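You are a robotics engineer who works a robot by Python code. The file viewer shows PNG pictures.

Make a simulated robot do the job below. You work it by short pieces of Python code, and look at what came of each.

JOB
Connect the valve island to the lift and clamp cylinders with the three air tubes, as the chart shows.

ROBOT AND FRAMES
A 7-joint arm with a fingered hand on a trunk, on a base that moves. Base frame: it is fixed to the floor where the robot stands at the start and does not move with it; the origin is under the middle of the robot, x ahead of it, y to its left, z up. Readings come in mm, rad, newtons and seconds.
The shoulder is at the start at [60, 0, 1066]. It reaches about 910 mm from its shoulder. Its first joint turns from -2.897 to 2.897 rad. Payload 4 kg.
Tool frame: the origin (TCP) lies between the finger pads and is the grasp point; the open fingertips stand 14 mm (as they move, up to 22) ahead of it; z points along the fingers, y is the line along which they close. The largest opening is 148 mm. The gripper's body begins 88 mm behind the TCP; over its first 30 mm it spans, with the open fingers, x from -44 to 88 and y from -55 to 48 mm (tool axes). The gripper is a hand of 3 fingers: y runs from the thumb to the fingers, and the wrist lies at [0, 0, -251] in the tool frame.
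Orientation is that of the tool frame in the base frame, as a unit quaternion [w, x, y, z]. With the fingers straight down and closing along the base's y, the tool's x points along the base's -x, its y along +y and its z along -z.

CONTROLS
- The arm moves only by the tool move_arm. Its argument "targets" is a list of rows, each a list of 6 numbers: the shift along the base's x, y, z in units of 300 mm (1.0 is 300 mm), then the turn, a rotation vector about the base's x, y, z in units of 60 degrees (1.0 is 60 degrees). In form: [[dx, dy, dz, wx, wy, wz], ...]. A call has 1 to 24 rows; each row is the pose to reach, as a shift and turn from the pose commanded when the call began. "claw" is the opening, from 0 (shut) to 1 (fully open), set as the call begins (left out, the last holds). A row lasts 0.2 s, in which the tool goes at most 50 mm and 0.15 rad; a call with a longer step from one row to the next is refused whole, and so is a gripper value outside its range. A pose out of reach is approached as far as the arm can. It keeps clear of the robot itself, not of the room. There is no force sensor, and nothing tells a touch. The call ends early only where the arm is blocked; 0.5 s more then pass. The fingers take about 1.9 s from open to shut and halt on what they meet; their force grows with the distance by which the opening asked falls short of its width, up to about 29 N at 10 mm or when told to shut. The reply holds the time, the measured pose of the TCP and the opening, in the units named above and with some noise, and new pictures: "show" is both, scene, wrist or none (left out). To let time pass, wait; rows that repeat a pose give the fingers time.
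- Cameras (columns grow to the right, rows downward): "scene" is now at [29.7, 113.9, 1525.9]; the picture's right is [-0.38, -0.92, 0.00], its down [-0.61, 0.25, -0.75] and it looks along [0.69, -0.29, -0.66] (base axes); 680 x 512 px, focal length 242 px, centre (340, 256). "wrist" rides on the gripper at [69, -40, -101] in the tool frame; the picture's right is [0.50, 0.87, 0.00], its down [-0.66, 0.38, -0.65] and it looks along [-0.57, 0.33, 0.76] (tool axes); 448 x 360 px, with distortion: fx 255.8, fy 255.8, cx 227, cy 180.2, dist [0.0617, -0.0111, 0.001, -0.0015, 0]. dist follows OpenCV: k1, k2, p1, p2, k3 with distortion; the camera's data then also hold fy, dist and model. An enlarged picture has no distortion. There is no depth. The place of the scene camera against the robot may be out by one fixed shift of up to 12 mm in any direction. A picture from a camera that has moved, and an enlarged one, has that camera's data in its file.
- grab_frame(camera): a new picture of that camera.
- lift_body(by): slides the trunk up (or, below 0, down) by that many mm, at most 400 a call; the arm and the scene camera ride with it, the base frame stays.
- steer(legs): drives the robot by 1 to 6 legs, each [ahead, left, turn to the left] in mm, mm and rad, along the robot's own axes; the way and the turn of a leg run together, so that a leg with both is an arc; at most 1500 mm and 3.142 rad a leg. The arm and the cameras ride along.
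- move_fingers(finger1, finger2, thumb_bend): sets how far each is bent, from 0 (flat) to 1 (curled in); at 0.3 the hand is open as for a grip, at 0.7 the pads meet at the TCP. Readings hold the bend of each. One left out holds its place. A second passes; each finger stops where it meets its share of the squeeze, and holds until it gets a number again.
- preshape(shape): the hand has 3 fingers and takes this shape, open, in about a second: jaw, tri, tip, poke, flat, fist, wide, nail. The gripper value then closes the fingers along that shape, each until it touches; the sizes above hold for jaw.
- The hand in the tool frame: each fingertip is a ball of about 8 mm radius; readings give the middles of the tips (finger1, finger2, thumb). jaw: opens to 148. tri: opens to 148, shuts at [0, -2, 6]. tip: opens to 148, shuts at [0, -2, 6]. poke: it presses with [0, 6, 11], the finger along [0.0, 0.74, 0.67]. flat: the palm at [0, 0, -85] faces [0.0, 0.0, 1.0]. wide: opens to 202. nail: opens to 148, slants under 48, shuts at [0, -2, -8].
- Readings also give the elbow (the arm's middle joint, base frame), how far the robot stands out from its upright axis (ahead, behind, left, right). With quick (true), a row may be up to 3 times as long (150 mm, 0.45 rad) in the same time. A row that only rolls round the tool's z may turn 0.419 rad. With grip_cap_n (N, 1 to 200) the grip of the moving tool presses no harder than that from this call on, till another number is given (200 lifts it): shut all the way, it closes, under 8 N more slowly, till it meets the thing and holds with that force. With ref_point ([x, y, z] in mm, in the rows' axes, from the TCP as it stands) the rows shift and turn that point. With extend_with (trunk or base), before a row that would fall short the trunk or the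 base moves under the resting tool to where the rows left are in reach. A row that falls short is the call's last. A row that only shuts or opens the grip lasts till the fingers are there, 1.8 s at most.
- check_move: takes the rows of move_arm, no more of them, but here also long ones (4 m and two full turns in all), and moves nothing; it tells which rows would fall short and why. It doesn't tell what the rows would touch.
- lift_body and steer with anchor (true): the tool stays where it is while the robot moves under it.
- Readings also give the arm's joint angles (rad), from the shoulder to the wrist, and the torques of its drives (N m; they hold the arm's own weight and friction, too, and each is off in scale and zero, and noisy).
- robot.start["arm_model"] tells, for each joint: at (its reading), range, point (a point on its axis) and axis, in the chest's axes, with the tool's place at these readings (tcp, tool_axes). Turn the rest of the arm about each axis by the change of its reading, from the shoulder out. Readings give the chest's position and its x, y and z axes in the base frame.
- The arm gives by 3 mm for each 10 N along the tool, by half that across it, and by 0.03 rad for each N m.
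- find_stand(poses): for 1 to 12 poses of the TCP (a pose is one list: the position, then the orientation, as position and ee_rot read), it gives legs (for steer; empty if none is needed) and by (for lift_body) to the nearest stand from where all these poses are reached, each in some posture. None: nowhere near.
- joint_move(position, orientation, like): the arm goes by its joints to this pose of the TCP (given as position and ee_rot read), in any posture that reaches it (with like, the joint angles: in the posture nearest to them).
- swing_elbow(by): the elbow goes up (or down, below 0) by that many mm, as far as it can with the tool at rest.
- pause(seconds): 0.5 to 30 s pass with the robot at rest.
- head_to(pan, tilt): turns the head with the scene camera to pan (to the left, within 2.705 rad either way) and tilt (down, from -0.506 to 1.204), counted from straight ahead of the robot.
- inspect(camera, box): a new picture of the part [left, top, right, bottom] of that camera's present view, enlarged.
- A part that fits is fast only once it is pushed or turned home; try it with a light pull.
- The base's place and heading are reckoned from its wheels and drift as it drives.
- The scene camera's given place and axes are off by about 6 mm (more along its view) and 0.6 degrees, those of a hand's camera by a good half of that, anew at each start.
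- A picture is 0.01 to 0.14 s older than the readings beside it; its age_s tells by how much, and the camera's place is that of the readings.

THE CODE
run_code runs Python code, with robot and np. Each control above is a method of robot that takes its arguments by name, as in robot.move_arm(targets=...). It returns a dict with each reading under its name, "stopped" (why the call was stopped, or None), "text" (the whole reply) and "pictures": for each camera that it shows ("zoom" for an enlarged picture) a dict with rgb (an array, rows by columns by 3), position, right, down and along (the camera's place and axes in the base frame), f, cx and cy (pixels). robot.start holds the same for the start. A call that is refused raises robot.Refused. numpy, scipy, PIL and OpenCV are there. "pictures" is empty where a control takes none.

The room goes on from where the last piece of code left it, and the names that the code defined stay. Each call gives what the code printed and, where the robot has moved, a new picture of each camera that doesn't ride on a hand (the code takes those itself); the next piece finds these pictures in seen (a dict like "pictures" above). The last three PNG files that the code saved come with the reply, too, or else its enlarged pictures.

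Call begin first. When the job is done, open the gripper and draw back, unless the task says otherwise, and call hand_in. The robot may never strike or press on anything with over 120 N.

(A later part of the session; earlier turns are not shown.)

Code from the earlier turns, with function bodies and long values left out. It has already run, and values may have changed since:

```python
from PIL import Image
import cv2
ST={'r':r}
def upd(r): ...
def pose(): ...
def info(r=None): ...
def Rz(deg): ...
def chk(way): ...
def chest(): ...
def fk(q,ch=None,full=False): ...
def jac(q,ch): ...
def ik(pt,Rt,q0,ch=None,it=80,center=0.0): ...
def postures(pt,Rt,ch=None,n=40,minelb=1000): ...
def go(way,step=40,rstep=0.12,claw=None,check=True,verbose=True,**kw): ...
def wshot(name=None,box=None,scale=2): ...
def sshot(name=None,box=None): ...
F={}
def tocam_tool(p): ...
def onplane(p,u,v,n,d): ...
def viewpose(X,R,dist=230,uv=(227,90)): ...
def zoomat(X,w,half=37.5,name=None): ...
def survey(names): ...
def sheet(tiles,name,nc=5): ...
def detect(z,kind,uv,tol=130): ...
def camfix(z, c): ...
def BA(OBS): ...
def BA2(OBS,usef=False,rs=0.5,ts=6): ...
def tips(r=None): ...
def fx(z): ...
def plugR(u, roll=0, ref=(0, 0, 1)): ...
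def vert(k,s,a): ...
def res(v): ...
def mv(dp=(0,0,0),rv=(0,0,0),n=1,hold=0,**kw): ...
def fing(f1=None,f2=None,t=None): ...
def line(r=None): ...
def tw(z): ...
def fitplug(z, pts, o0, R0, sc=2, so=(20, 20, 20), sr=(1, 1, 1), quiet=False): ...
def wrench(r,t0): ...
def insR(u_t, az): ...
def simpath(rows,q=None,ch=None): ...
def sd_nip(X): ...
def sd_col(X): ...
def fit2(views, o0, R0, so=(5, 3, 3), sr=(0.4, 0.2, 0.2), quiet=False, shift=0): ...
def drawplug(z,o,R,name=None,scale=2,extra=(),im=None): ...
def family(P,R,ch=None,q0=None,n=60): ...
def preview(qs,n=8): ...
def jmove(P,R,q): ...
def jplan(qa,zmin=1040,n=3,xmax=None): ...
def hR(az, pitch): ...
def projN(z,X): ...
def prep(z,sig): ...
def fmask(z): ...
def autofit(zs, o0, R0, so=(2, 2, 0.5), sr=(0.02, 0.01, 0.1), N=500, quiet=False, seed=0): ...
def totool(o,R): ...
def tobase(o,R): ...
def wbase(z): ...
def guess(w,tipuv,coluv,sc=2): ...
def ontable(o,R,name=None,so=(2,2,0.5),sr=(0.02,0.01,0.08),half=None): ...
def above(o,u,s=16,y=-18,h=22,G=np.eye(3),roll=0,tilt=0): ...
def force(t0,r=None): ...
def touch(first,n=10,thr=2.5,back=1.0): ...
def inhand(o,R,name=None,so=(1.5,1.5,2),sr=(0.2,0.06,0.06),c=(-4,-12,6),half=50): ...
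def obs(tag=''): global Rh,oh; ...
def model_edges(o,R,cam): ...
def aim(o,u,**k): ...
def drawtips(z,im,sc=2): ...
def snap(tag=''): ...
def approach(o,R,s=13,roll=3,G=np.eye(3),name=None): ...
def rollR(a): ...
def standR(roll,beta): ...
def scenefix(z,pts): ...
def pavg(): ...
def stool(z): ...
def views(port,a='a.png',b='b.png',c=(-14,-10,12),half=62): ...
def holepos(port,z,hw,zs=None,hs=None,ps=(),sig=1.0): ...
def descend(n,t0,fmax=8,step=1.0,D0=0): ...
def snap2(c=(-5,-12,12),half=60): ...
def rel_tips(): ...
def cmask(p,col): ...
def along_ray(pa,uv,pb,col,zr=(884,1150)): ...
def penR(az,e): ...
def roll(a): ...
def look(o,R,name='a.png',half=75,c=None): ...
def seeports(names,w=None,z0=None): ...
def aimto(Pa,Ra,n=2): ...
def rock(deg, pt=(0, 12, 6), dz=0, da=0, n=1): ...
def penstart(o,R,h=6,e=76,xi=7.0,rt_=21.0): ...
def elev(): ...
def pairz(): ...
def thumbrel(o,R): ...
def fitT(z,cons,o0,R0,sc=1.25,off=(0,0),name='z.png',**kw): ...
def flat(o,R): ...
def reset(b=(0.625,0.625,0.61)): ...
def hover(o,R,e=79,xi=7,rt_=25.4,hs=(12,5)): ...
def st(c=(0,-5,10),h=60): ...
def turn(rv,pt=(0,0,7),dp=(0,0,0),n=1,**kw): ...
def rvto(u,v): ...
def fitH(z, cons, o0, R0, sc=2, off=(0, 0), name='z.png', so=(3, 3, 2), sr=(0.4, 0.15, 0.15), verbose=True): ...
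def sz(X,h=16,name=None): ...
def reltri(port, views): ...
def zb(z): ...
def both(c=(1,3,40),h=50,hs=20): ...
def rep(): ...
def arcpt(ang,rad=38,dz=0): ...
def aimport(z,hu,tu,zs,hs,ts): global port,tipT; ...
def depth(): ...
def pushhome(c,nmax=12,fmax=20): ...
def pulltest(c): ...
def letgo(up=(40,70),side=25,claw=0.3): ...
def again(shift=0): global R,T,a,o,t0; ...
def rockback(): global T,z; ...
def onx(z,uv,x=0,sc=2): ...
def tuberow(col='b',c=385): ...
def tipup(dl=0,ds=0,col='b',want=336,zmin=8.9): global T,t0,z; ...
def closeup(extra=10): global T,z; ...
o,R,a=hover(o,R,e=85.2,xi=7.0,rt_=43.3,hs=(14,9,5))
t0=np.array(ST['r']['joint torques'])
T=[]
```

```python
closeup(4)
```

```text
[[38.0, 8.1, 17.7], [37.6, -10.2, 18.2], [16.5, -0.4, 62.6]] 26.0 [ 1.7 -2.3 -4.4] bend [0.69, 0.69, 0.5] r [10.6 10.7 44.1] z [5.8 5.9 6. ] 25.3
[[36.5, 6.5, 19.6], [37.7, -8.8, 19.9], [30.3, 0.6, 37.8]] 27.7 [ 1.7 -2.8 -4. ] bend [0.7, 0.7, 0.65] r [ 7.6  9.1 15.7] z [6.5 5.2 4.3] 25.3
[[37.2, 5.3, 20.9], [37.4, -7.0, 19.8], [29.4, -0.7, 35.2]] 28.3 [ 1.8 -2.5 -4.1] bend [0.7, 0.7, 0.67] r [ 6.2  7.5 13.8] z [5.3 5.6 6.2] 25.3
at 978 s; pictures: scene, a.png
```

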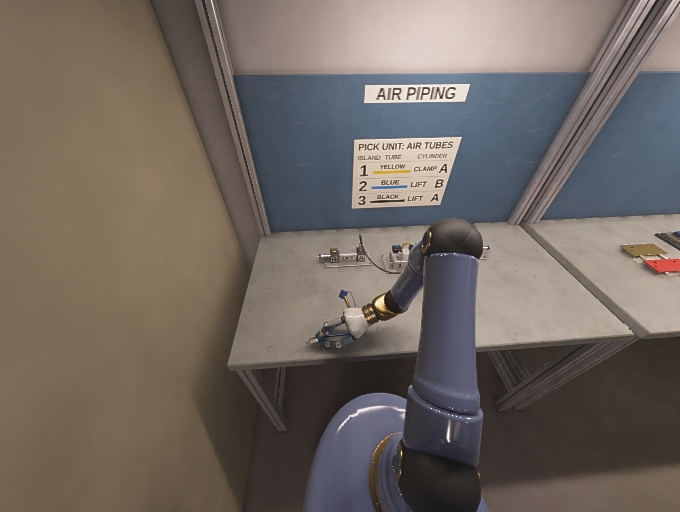

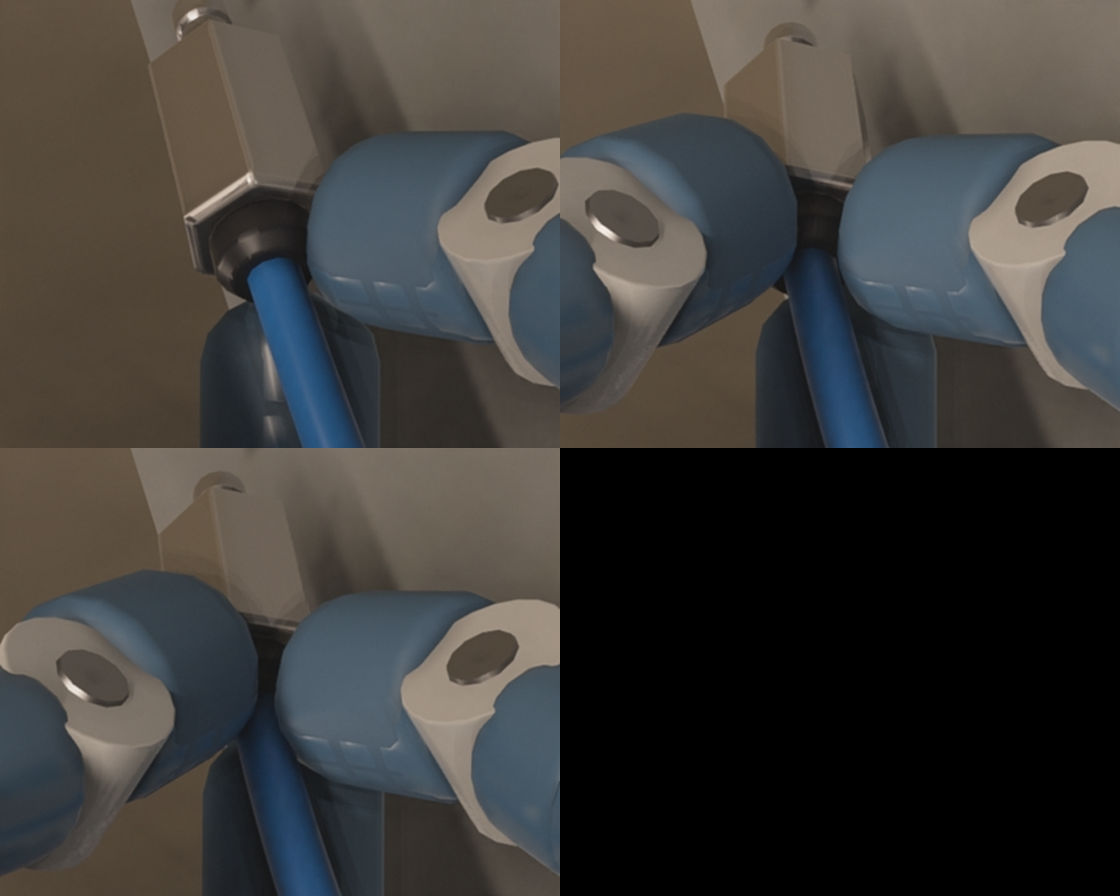

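```python
T=[]
mv([45,0,5],n=4);st((0,-2,25),60)
rock(21,pt=(0,0,7),dz=20,n=5);st((0,-2,25),60)
rock(22,pt=(0,0,7),dz=25,da=-10,n=5);st((0,-2,25),60)
rock(20,pt=(0,0,7),dz=25,da=-10,n=5);st((0,-2,25),60)
info()
sheet(T,'a.png',2)
w=wshot('w.png')
```

```text
[[40.2, 51.1, 25.7], [40.4, 38.8, 24.6], [33.5, 45.5, 39.4]] 33.2 [ 0.8 -1.8 -5. ] bend [0.7, 0.7, 0.67] r [ 6.2  7.5 12.7] z [5.3 5.6 5.5] 25.3
[[40.4, 50.7, 47.1], [40.9, 38.4, 46.2], [29.3, 45.3, 57.5]] 54.7 [ 0.1 -1.3 -3.8] bend [0.7, 0.7, 0.67] r [ 6.2  7.5 12.7] z [5.3 5.6 5.5] 46.2
[[50.5, 50.3, 71.7], [51.3, 38.0, 71.1], [35.6, 44.9, 77.0]] 79.4 [-0.8 -1.3 -2.8] bend [0.7, 0.7, 0.67] r [ 6.2  7.5 13.3] z [5.3 5.6 6.1] 67.8
[[60.4, 50.7, 97.2], [61.7, 37.6, 96.0], [44.6, 44.5, 96.7]] 104.6 [-0.9 -0.2 -2.7] bend [0.7, 0.7, 0.67] r [ 6.2  8.4 13.2] z [5.3 6.5 6.3] 88.2
t 984.8 pos [650.9, 214.3, 992.1] x [0.999, 0.048, -0.001] z [-0.003, 0.032, -0.999] open 4.4 stop None
  J [-0.538, 0.386, -0.246, 1.946, 0.168, 0.824, 1.62] elbow [392.0, 168.4, 1435.2] base [185.4, 115.6, -0.096] chestz 1137.1
at 986 s; pictures: scene, a.png, w.png
```

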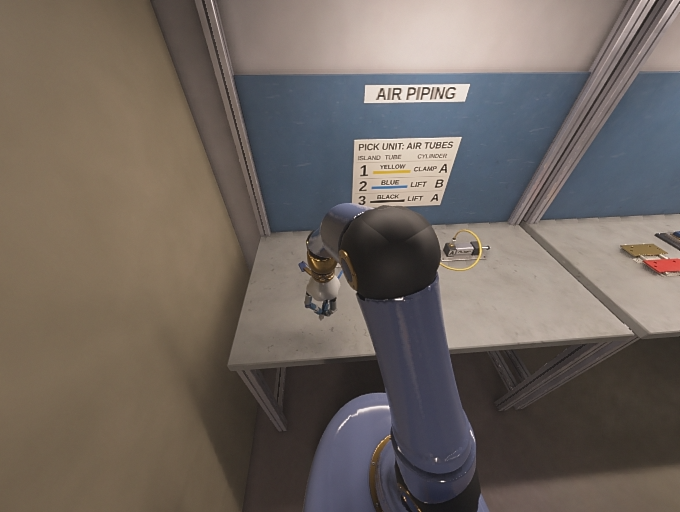

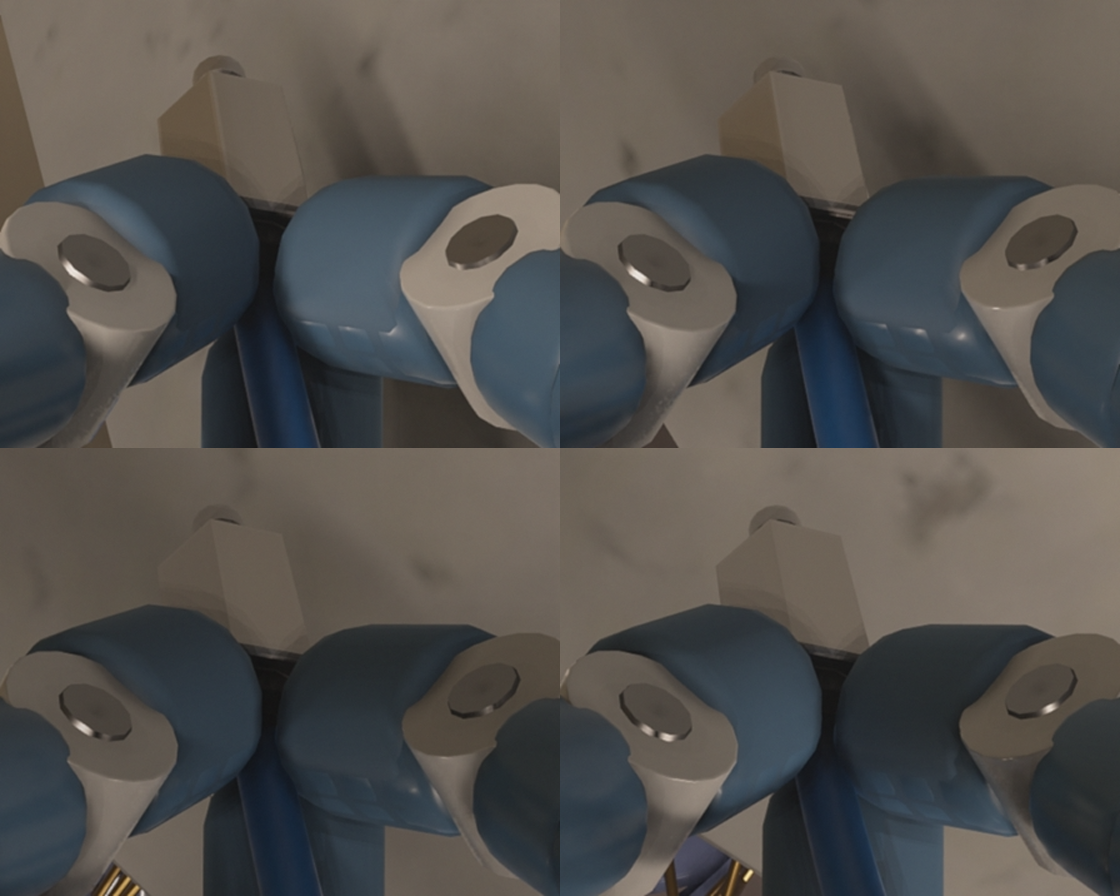

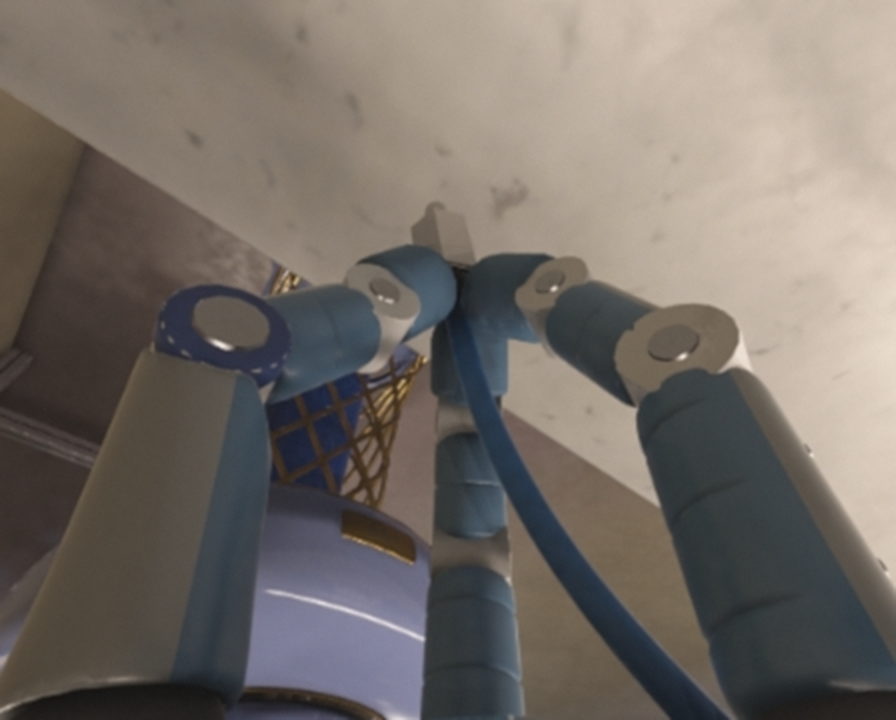

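```python
go([(np.array([720,195,1045.]),penR(80,88))],step=16,rstep=0.05)
r=upd(robot.steer(legs=[[105,0,0]]));info()
go([(np.array([890,160,1050.]),penR(64,88)),(np.array([955,125,1045.]),penR(52,88))],step=16,rstep=0.05)
w=wshot('w.png')
out=seeports(['liftB'],wbase(w))
T=[];c=(0,-3,48);z=snap2(c,37.5)
Image.fromarray(cv2.resize(z['rgb'],None,fx=2,fy=2,interpolation=cv2.INTER_CUBIC)).save('z.png')
```

```text
t 987.5 pos [719.9, 194.9, 1047.2] x [0.985, -0.173, -0.003] z [0.003, 0.038, -0.999] open 4.4 stop None
  J [-0.485, 0.473, -0.307, 1.625, 0.201, 1.065, 1.761] elbow [416.5, 169.6, 1419.9] base [185.4, 115.6, -0.096] chestz 1137.1
t 989.1 pos [826.0, 184.5, 1048.1] x [0.985, -0.173, -0.001] z [0.005, 0.038, -0.999] open 4.4 stop None
  J [-0.485, 0.473, -0.305, 1.623, 0.201, 1.065, 1.763] elbow [522.2, 158.8, 1423.2] base [290.3, 106.2, -0.101] chestz 1137.8
t 992.0 pos [954.1, 127.3, 1044.9] x [0.787, -0.617, -0.002] z [0.021, 0.029, -0.999] open 4.4 stop None
  J [-0.305, 0.88, -0.386, 0.944, 0.332, 1.349, 2.117] elbow [626.1, 143.9, 1326.9] base [290.2, 106.2, -0.101] chestz 1137.8
liftB [964.   130.21 942.85] [-2.11  1.54  0.  ]
at 992 s; pictures: scene, w.png, z.png
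```

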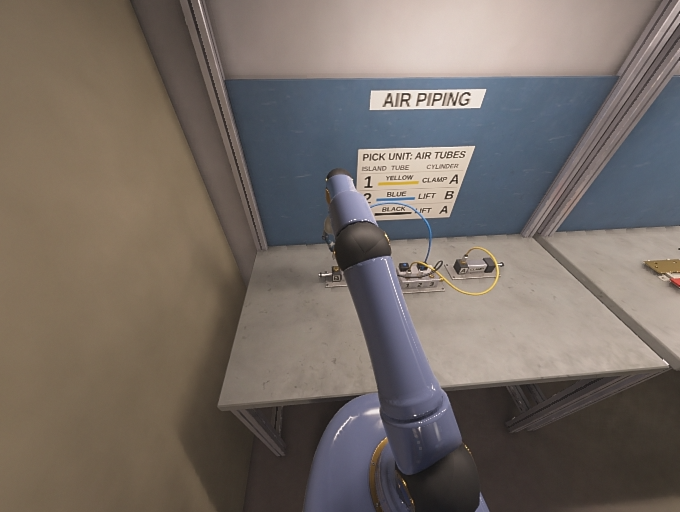

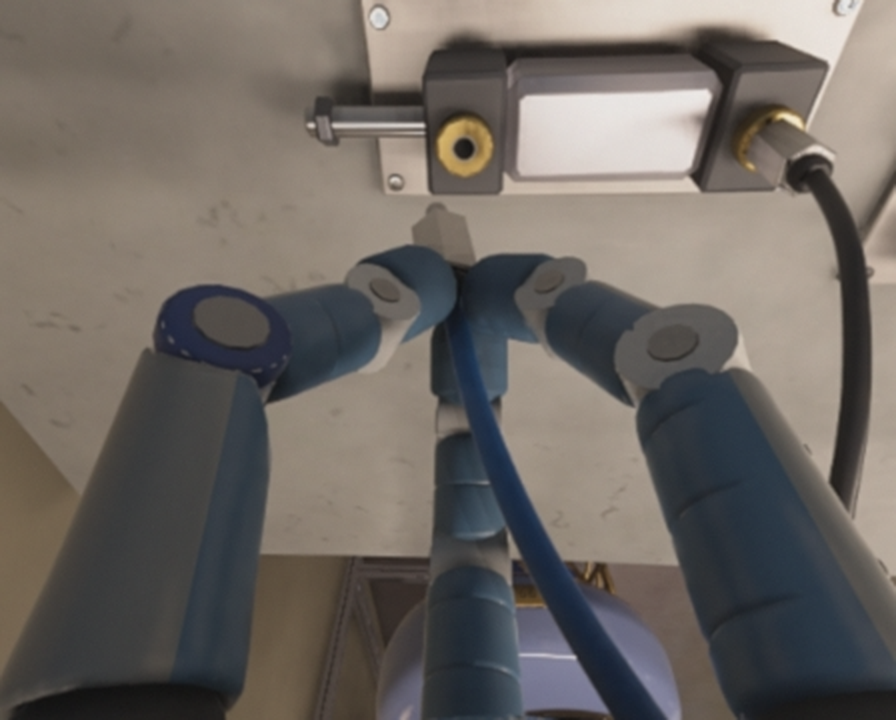

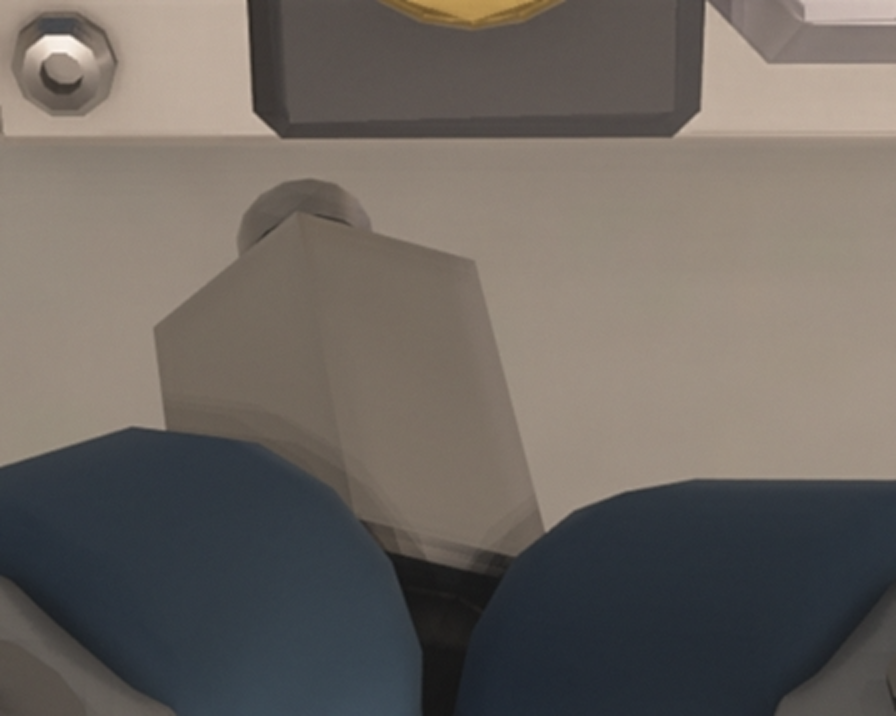

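```python
port=out['liftB'][0].copy();F['liftB']=port.copy()
cons=[('v',3,0,(153,329)),('v',2,0,(299,210)),('v',1,0,(474,261)),('r',2,(345,470)),('e',1,1,(380,526)),('e',1,1,(490,552)),('r',3,(165,425)),('r',1,(543,528)),('n',(237,245)),('n',(255,200)),('n',(305,179)),('n',(350,194)),('n',(371,228))]
u=np.array([0,0.15,-1.]);u/=np.linalg.norm(u);y_=np.cross([1,0,0],u);y_/=np.linalg.norm(y_)
Rg=np.column_stack([u,y_,np.cross(u,y_)]);og=np.array([0,-4,9])-31.7*u
oh,Rh=fitH(z,cons,og,Rg)
tipT=oh-13*Rh[:,0];print(tipT,Rh[:,0]);print(ST['r']['fingertips'])
```

```text
o [  0.98 -10.43  38.19] u [-0.009, 0.157, -0.988] n [ 0.99 -0.16 -0.03] tip [  1.11 -12.48  51.03] sd [0.54 0.27 1.24] [0.95 0.32 0.38] shift [0. 0. 0.] 
 res [ 0.5 -1.1 -0.8 -0.3 -0.9 -0.8  0.3  0.1  0.4  0.9 -0.4 -0.8  0.5  0.8  0.1 -0.6]
base o [ 962.09  136.01 1007.1 ] u [-0.125, -0.146, 0.981] tip [963.71 137.91 994.35]  root in tool [ 0.69 -5.45  6.88]
[  1.11 -12.48  51.03] [-0.01  0.16 -0.99]
[[5.7, 2.5, 5.3], [-7.4, 3.9, 6.5], [-0.6, -13.2, 6.3]]
at 992 s; pictures: z.png
```

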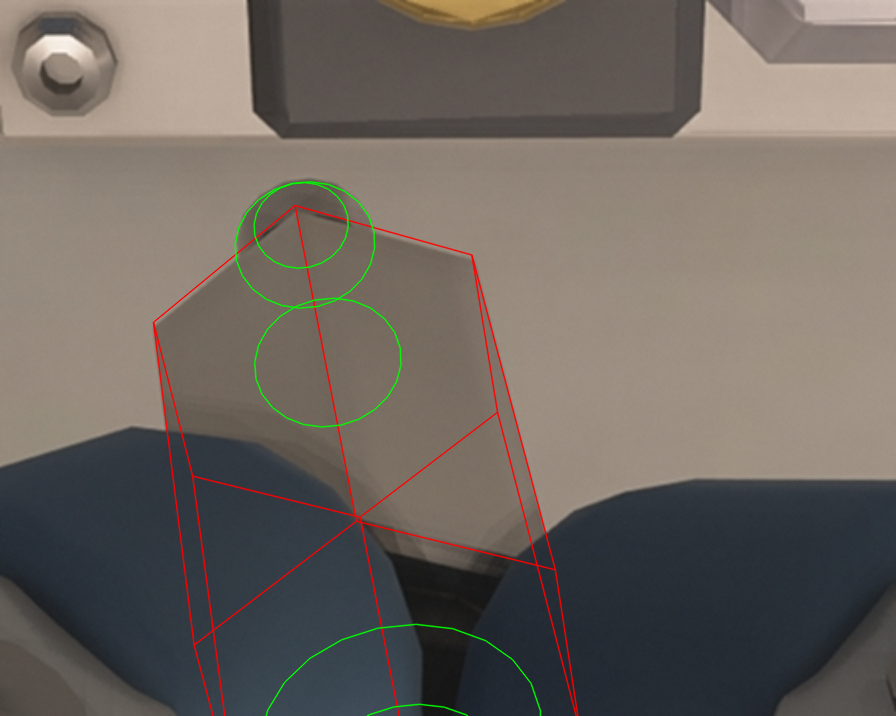

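```python
tipT=np.array([-0.1,-12.0,54.0])
Rp=penR(58,97)
go([(port+[0,0,30]-Rp@tipT,Rp)],step=12,rstep=0.04)
r=upd(robot.swing_elbow(by=-80));info()
aimto(port+[0,0,12]-Rp@tipT,Rp,3);info()
T=[];c=(-3,-6,56);z=snap2(c,37.5)
Image.fromarray(cv2.resize(z['rgb'],None,fx=2,fy=2,interpolation=cv2.INTER_CUBIC)).save('z.png')
zs=sz(port+[0,0,16],18,'b.png')
```

```text
t 993.4 pos [960.9, 124.1, 1029.0] x [0.848, -0.53, -0.001] z [-0.064, -0.1, -0.993] open 4.4 stop None
  J [-0.316, 1.035, -0.407, 0.698, 0.244, 1.513, 2.094] elbow [651.9, 149.4, 1280.1] base [290.1, 106.2, -0.101] chestz 1137.8
t 995.1 pos [961.3, 124.5, 1029.0] x [0.848, -0.529, 0.002] z [-0.063, -0.104, -0.993] open 4.4 stop None
  J [-0.527, 1.391, -1.712, 0.698, 1.44, 1.831, 1.813] elbow [666.8, 203.1, 1203.0] base [290.1, 106.2, -0.101] chestz 1137.1
t 996.0 pos [962.8, 124.5, 1008.2] x [0.848, -0.53, -0.001] z [-0.064, -0.1, -0.993] open 4.4 stop None
  J [-0.541, 1.415, -1.689, 0.728, 1.436, 1.796, 1.808] elbow [665.5, 209.4, 1192.4] base [290.1, 106.2, -0.101] chestz 1137.0
at 996 s; pictures: scene, z.png, b.png
```

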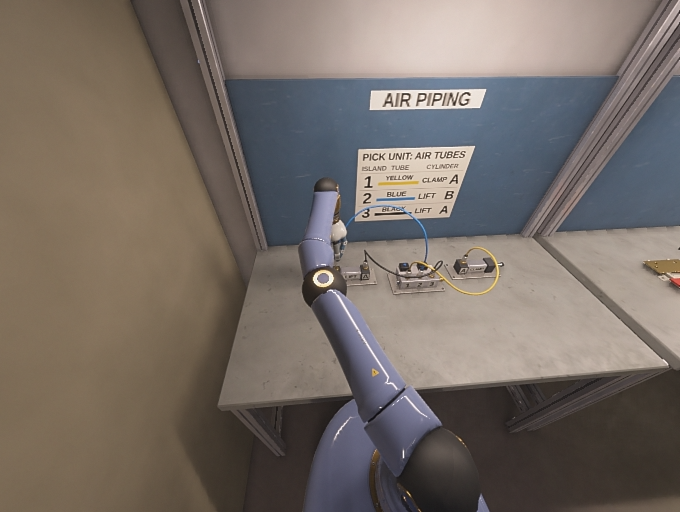

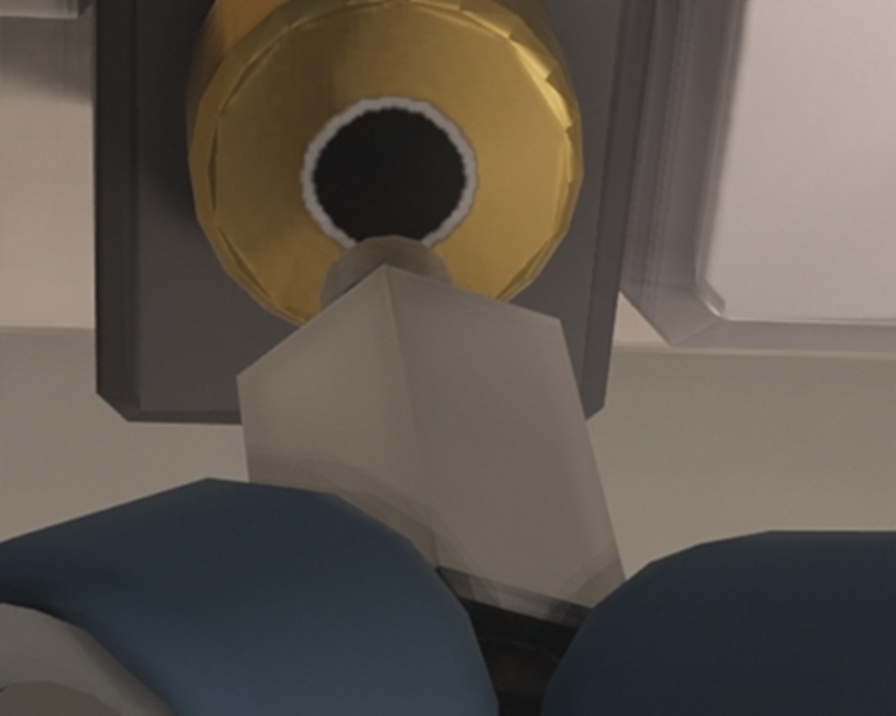

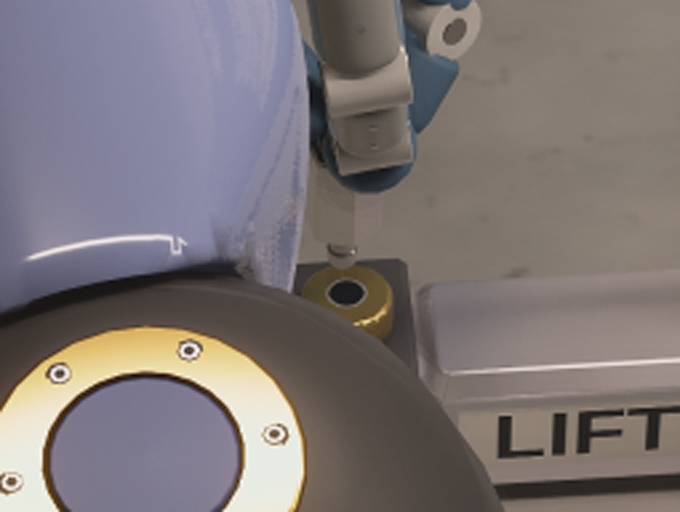

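```python
dd=aimport(z,(390,178),(386,281),zs,(346,292),(342,261))
P,Rt=pavg();d=P+Rt@tipT-port
mv([-d[0],-d[1],4.0-d[2]],n=3)
t0=np.array(ST['r']['joint torques']);rep()
T=[];both(c,37.5,14)
sheet(T,'a.png',2)
```

```text
tip - hole [-0.26  0.96 10.8 ] miss [0.07 0.07]
port [965.61 127.67 942.85] tip in tool [  0.05 -11.3   53.59]
tip-port [-0.5 -0.3  4.4] F [-0. -0. -0.] bend [0.7, 0.7, 0.67] r [ 6.2  8.4 13.2] z [5.3 6.5 6.3]
at 997 s; pictures: scene, a.png
```

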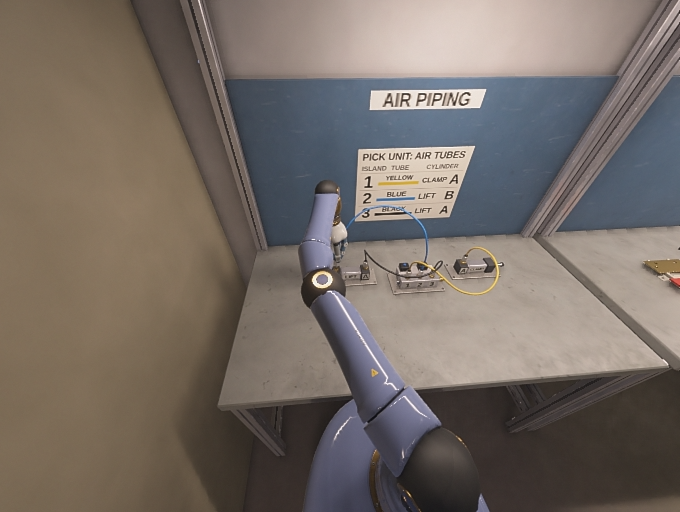

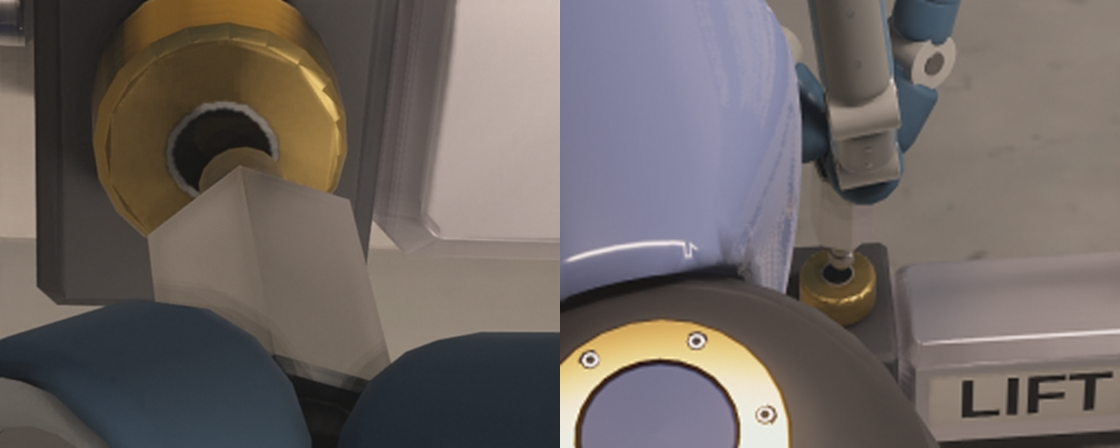

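```python
T=[]
mv([0.5,1.4,-2.5],n=2);rep();z,zs=both(c,37.5,14)
Image.fromarray(cv2.resize(z['rgb'],None,fx=2,fy=2,interpolation=cv2.INTER_CUBIC)).save('z.png')
Image.fromarray(zs['rgb']).save('b.png')
```

```text
tip-port [-0.4  0.3  0.9] F [-0.2 -0.   0.1] bend [0.7, 0.7, 0.67] r [ 6.2  8.4 13.2] z [5.3 6.5 6.3]
at 998 s; pictures: scene, z.png, b.png
```

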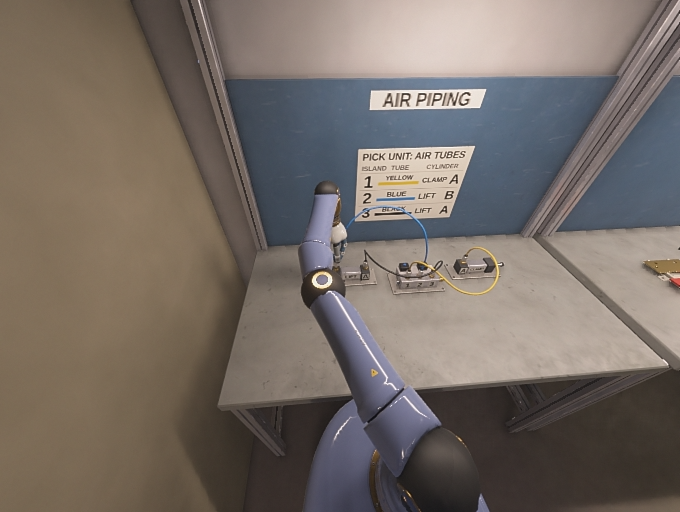

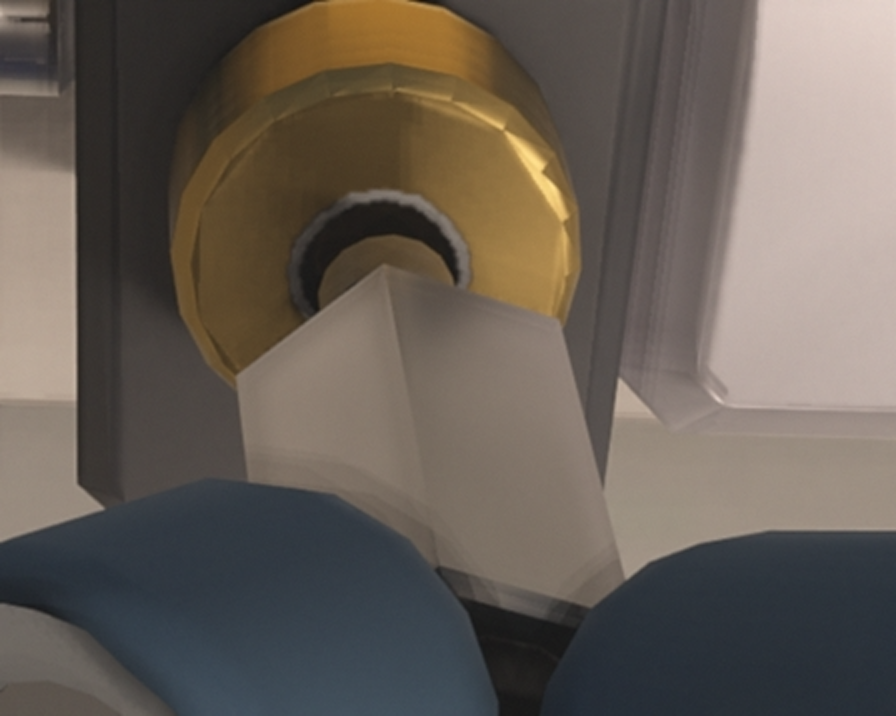

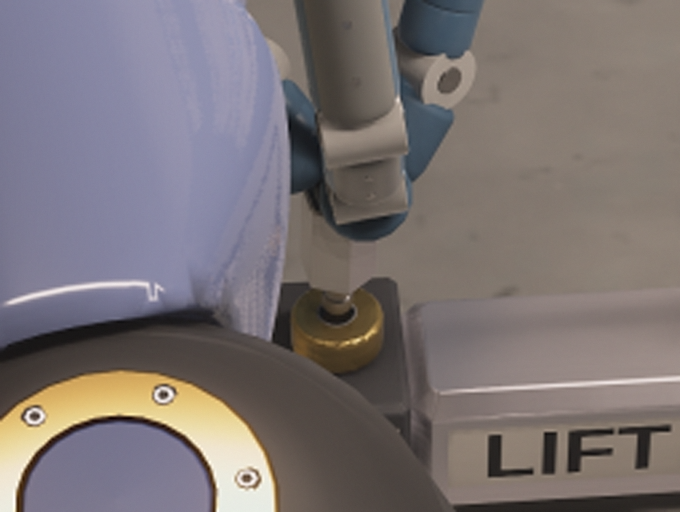

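```python
T=[]
mv([0,0.3,-2.2],n=2);rep()
mv([0,0,-2.2],n=2);rep();both(c,37.5,14)
P,Rt=pavg();ch=np.array([-0.5,-4.2,9.5]);print(P+Rt@ch-port)
sheet(T,'a.png',2)
```

```text
tip-port [-0.3  2.  -1.5] F [-0.1 -0.4 -0.3] bend [0.7, 0.7, 0.67] r [ 6.2  8.4 13.2] z [5.3 6.5 6.3]
tip-port [-0.3  1.3 -2.7] F [-0.2 -0.3  2.7] bend [0.7, 0.7, 0.67] r [ 6.2  8.4 13.2] z [5.3 6.5 6.3]
[-1.72  0.16 41.88]
at 999 s; pictures: scene, a.png
```

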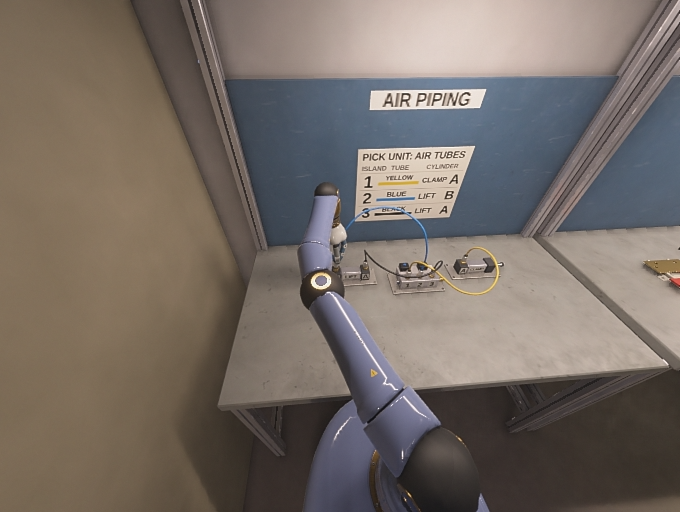

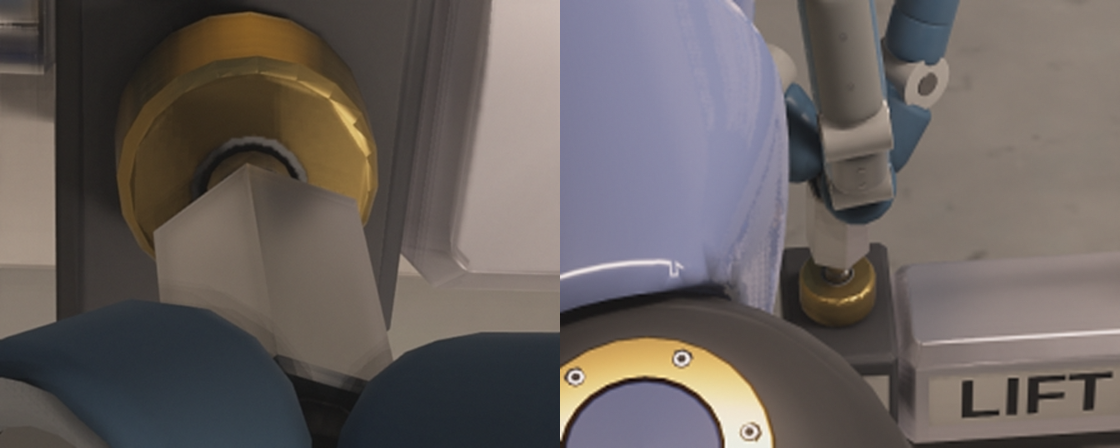

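```python
T=[]
mv([1.2,0,-0.7],n=2)
P,Rt=pavg();d=P+Rt@tipT-port;print(d, P+Rt@ch-port)
tipT=Rt.T@(port+[0,0,d[2]]-P)
pushhome(c)
sheet(T,'a.png',2)
```

```text
[ 0.55  1.66 -3.19] [-0.83  0.39 41.43]
tip-port [ 0.4  1.  -4. ] F [-0.7 -0.1  4.5] bend [0.7, 0.7, 0.67] r [ 6.2  8.4 13.2] z [5.3 6.5 6.3]
tip-port [ 0.8 -0.1 -5.6] F [-0.7 -0.2  4.1] bend [0.7, 0.7, 0.67] r [ 6.2  8.4 13.2] z [5.3 6.5 6.3]
tip-port [ 0.7  0.2 -6.6] F [-1.  -0.3  5.7] bend [0.7, 0.7, 0.67] r [ 6.2  8.2 13.2] z [5.3 5.5 6.3]
tip-port [-0.1 -0.9 -7. ] F [-1.1 -0.3  8.1] bend [0.7, 0.7, 0.67] r [ 6.2  8.2 13.2] z [5.3 5.5 6.3]
tip-port [ 0.9  0.5 -8.2] F [-1.7 -0.4  9.6] bend [0.71, 0.7, 0.67] r [ 6.2  8.2 12.7] z [5.3 5.5 4.6]
tip-port [  0.5   0.5 -11.2] F [-1.5 -0.1 10.6] bend [0.71, 0.7, 0.67] r [ 6.2  8.2 12.7] z [5.3 5.5 4.6]
tip-port [  0.3  -0.5 -13.6] F [-1.3  0.2 12.1] bend [0.71, 0.7, 0.67] r [ 6.2  8.2 12.7] z [5.3 5.5 4.6]
tip-port [  0.1  -0.4 -13.6] F [ 1.   0.4 15.9] bend [0.71, 0.7, 0.67] r [ 6.2  8.2 12.7] z [5.3 5.5 4.6]
at 1005 s; pictures: scene, a.png
```

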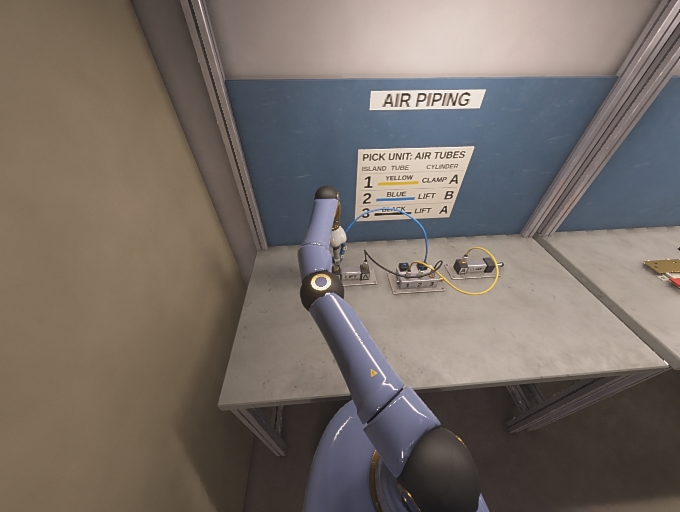

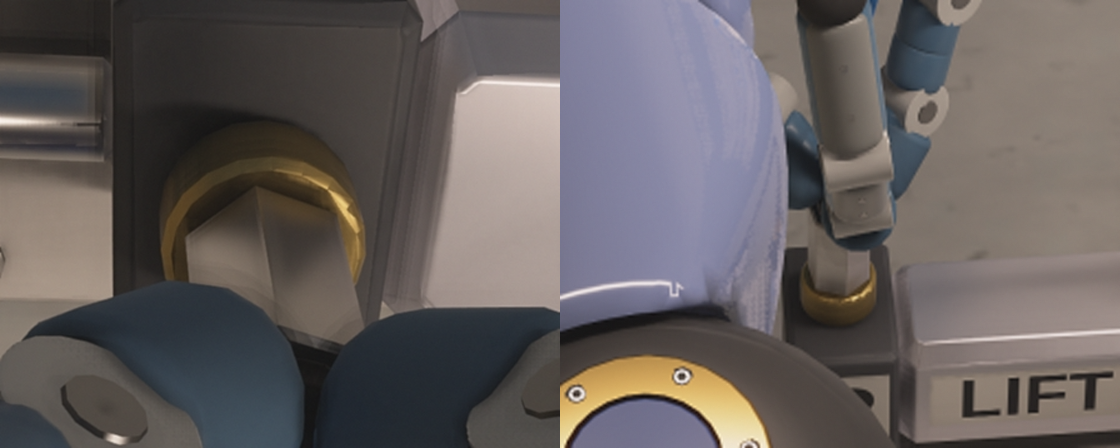

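```python
T=[]
mv([0,0,-1.2],n=2);rep();both(c,37.5,14)
pulltest(c)
sheet(T,'a.png',2)
```

```text
tip-port [ -0.   -0.6 -13.6] F [ 1.7  0.3 16.9] bend [0.71, 0.7, 0.67] r [ 6.2  8.2 12.7] z [5.3 5.5 4.6]
tip-port [ -0.   -0.1 -13.4] F [ 1.  -1.3 11.9] bend [0.71, 0.7, 0.67] r [ 6.2  8.2 12.7] z [5.3 5.5 4.6]
tip-port [  0.   -0.2 -12.3] F [ 1.9 -0.2  2.7] bend [0.71, 0.7, 0.67] r [ 6.2  8.2 13. ] z [5.3 5.5 6.2]
tip-port [ -0.2  -0.2 -12.5] F [ 1.4 -0.2 -2.6] bend [0.7, 0.7, 0.67] r [ 6.2  8.2 13. ] z [5.3 5.5 6.2]
tip-port [  0.3  -0.1 -12.2] F [ 0.2 -0.1 -4.3] bend [0.7, 0.69, 0.67] r [ 6.2  7.8 13. ] z [5.3 7.2 6.2]
tip-port [  0.4   0.1 -11. ] F [ 0.5  0.3 -7. ] bend [0.7, 0.69, 0.67] r [ 6.2  7.8 13. ] z [5.3 7.2 6.2]
tip-port [  1.1  -0.9 -10. ] F [ 0.1 -0.1 -9.6] bend [0.7, 0.69, 0.67] r [ 6.2  7.8 13. ] z [5.3 7.2 6.2]
at 1009 s; pictures: scene, a.png
```

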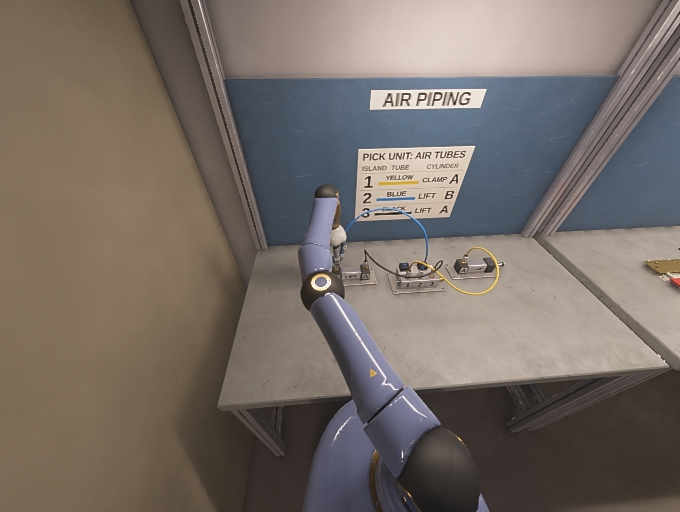

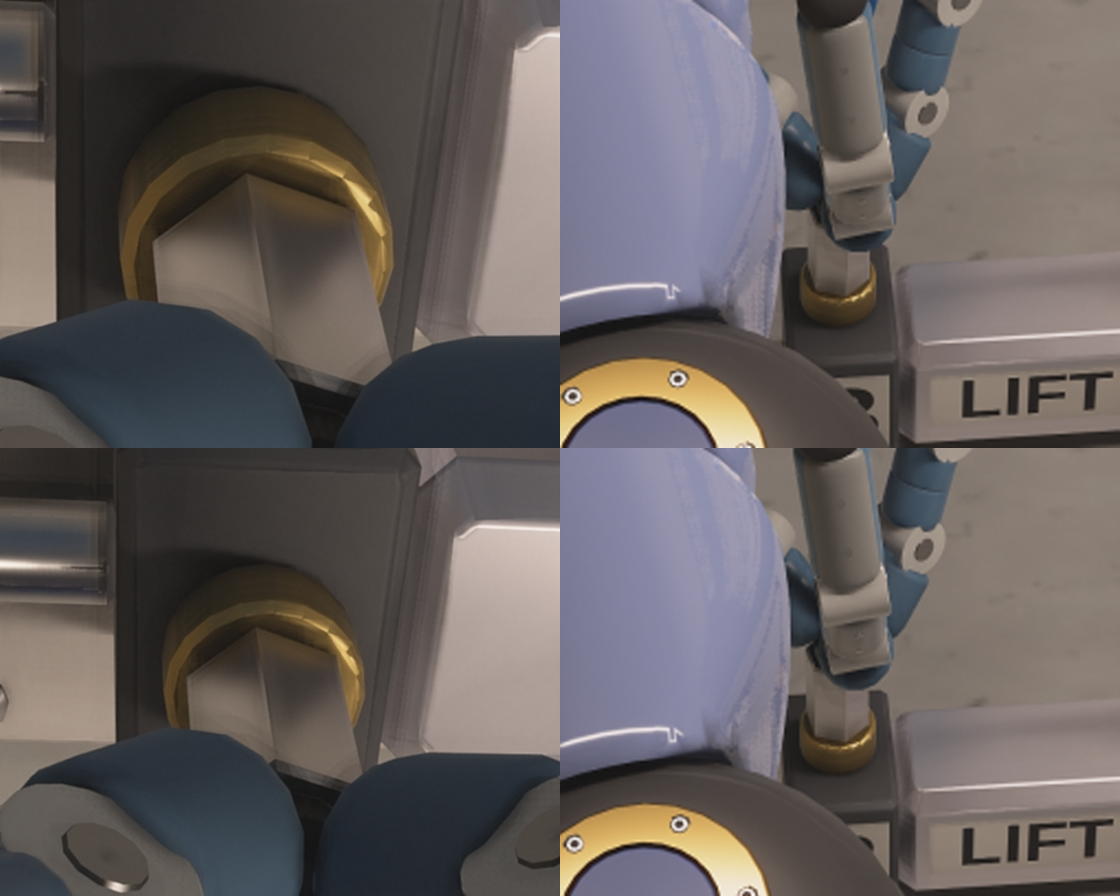

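```python
mv([0,0,-5],n=2);mv(n=1,claw=0.35);upd(robot.pause(seconds=0.5))
P,Rt=pose()
go([(P+[5,12,30],penR(60,93)),(P+[16,55,60],penR(68,86))],step=10,rstep=0.04)
w=wshot('w.png')
```

```text
t 1013.7 pos [981.3, 180.4, 1046.1] x [0.925, -0.381, 0.0] z [0.023, 0.056, -0.998] open 51.6 stop None
  J [-0.525, 1.319, -1.599, 0.637, 1.503, 1.78, 1.744] elbow [663.5, 202.3, 1223.9] base [290.1, 106.2, -0.101] chestz 1137.1
at 1014 s; pictures: scene, w.png
```

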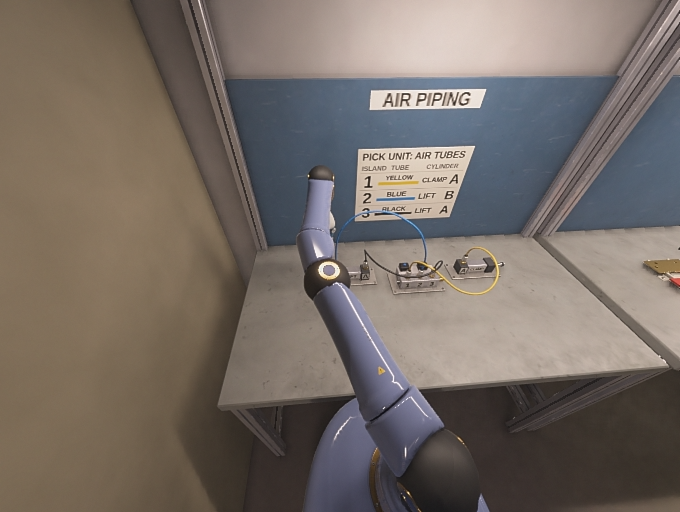

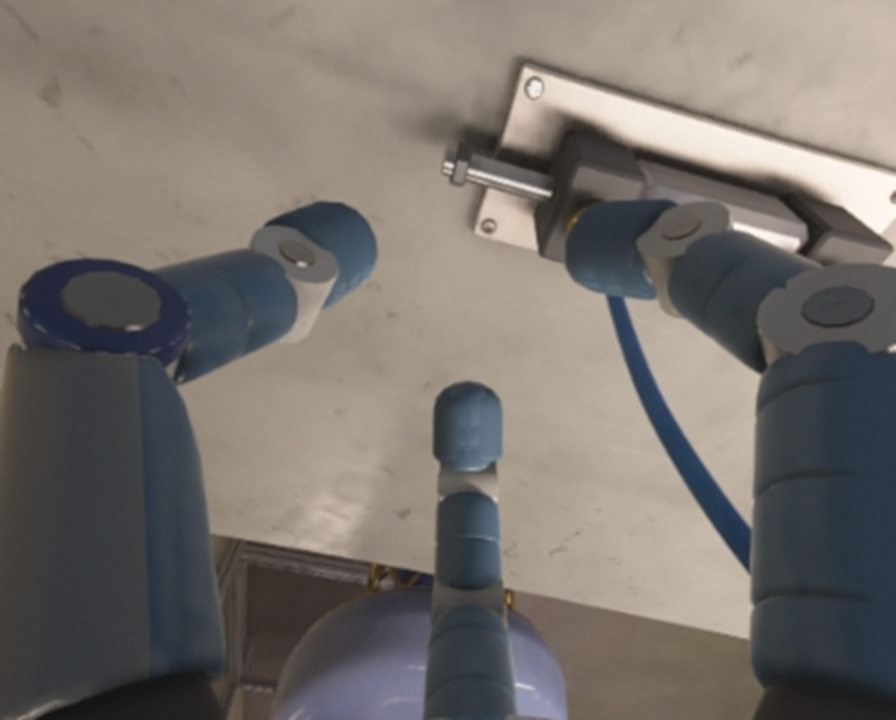

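```python
go([(np.array([940,260,1075.]),penR(75,86)),(np.array([760,370,1110.]),penR(85,86))],step=25,rstep=0.08)
mv(n=1,claw=1.0);upd(robot.pause(seconds=2));info()
S=sshot('a.png',[300,175,520,335])
S=sshot('b.png',[318,245,388,297])
S=sshot('w.png',[385,245,455,297])
```

```text
t 1016.8 pos [759.1, 370.5, 1107.9] x [0.996, -0.084, -0.003] z [0.003, 0.08, -0.997] open 51.8 stop None
  J [-1.482, 1.093, -1.705, 1.525, 1.175, 1.723, 1.456] elbow [438.0, 383.2, 1298.9] base [290.2, 106.2, -0.101] chestz 1137.9
t 1020.4 pos [759.1, 370.5, 1107.9] x [0.996, -0.084, -0.005] z [0.001, 0.078, -0.997] open 147.4 stop None
  J [-1.48, 1.093, -1.703, 1.522, 1.173, 1.724, 1.456] elbow [440.7, 385.4, 1297.9] base [290.1, 106.2, -0.101] chestz 1137.9
at 1020 s; pictures: scene, a.png, b.png, w.png
```

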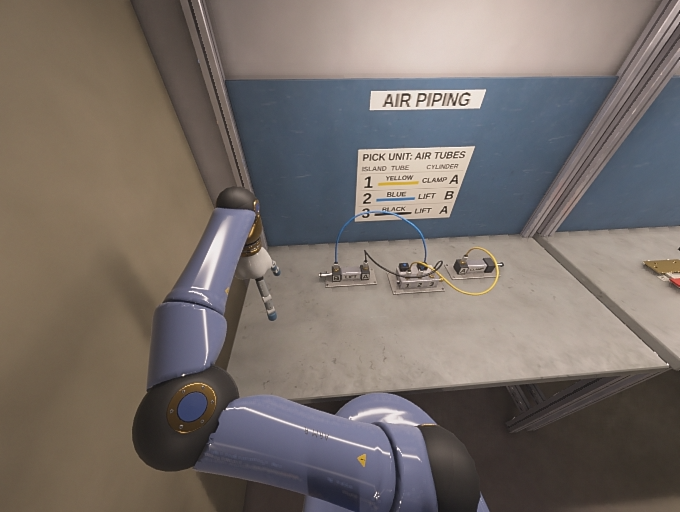

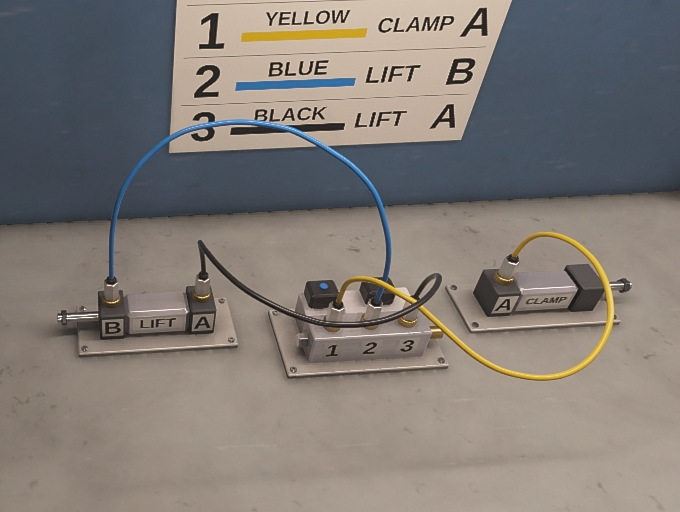

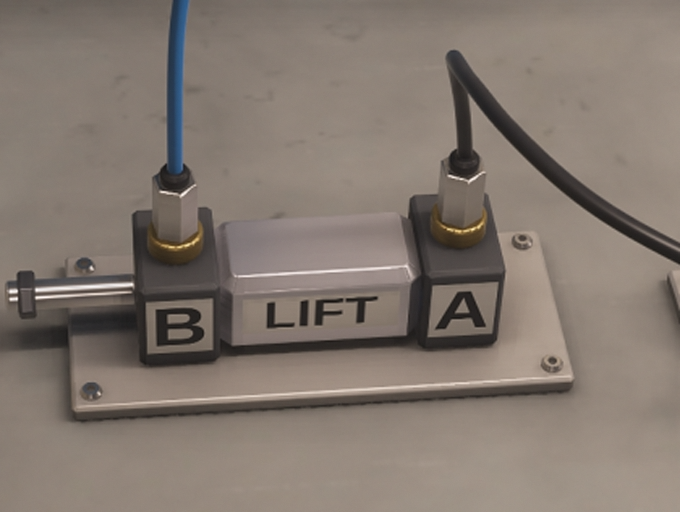

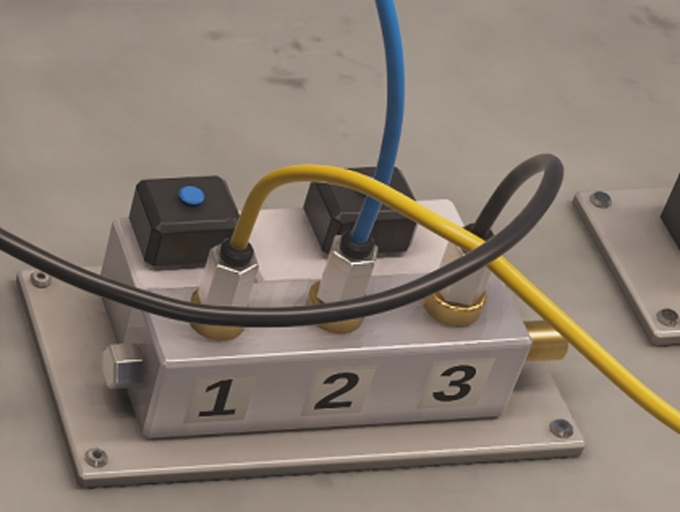

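```python
r=upd(robot.steer(legs=[[-200,0,0]]));info()
upd(robot.pause(seconds=3))
sz(np.array([866,-175,955.]),30,'a.png')
sz(np.array([903,-400,960.]),30,'b.png')
sz(np.array([900,-130,1000.]),95,'w.png')
```

```text
t 1022.2 pos [555.5, 388.8, 1110.3] x [0.996, -0.084, -0.005] z [0.001, 0.078, -0.997] open 147.4 stop None
  J [-1.48, 1.093, -1.703, 1.522, 1.173, 1.724, 1.456] elbow [239.3, 404.9, 1295.2] base [86.2, 127.1, -0.098] chestz 1138.3
at 1025 s; pictures: scene, a.png, b.png, w.png
```

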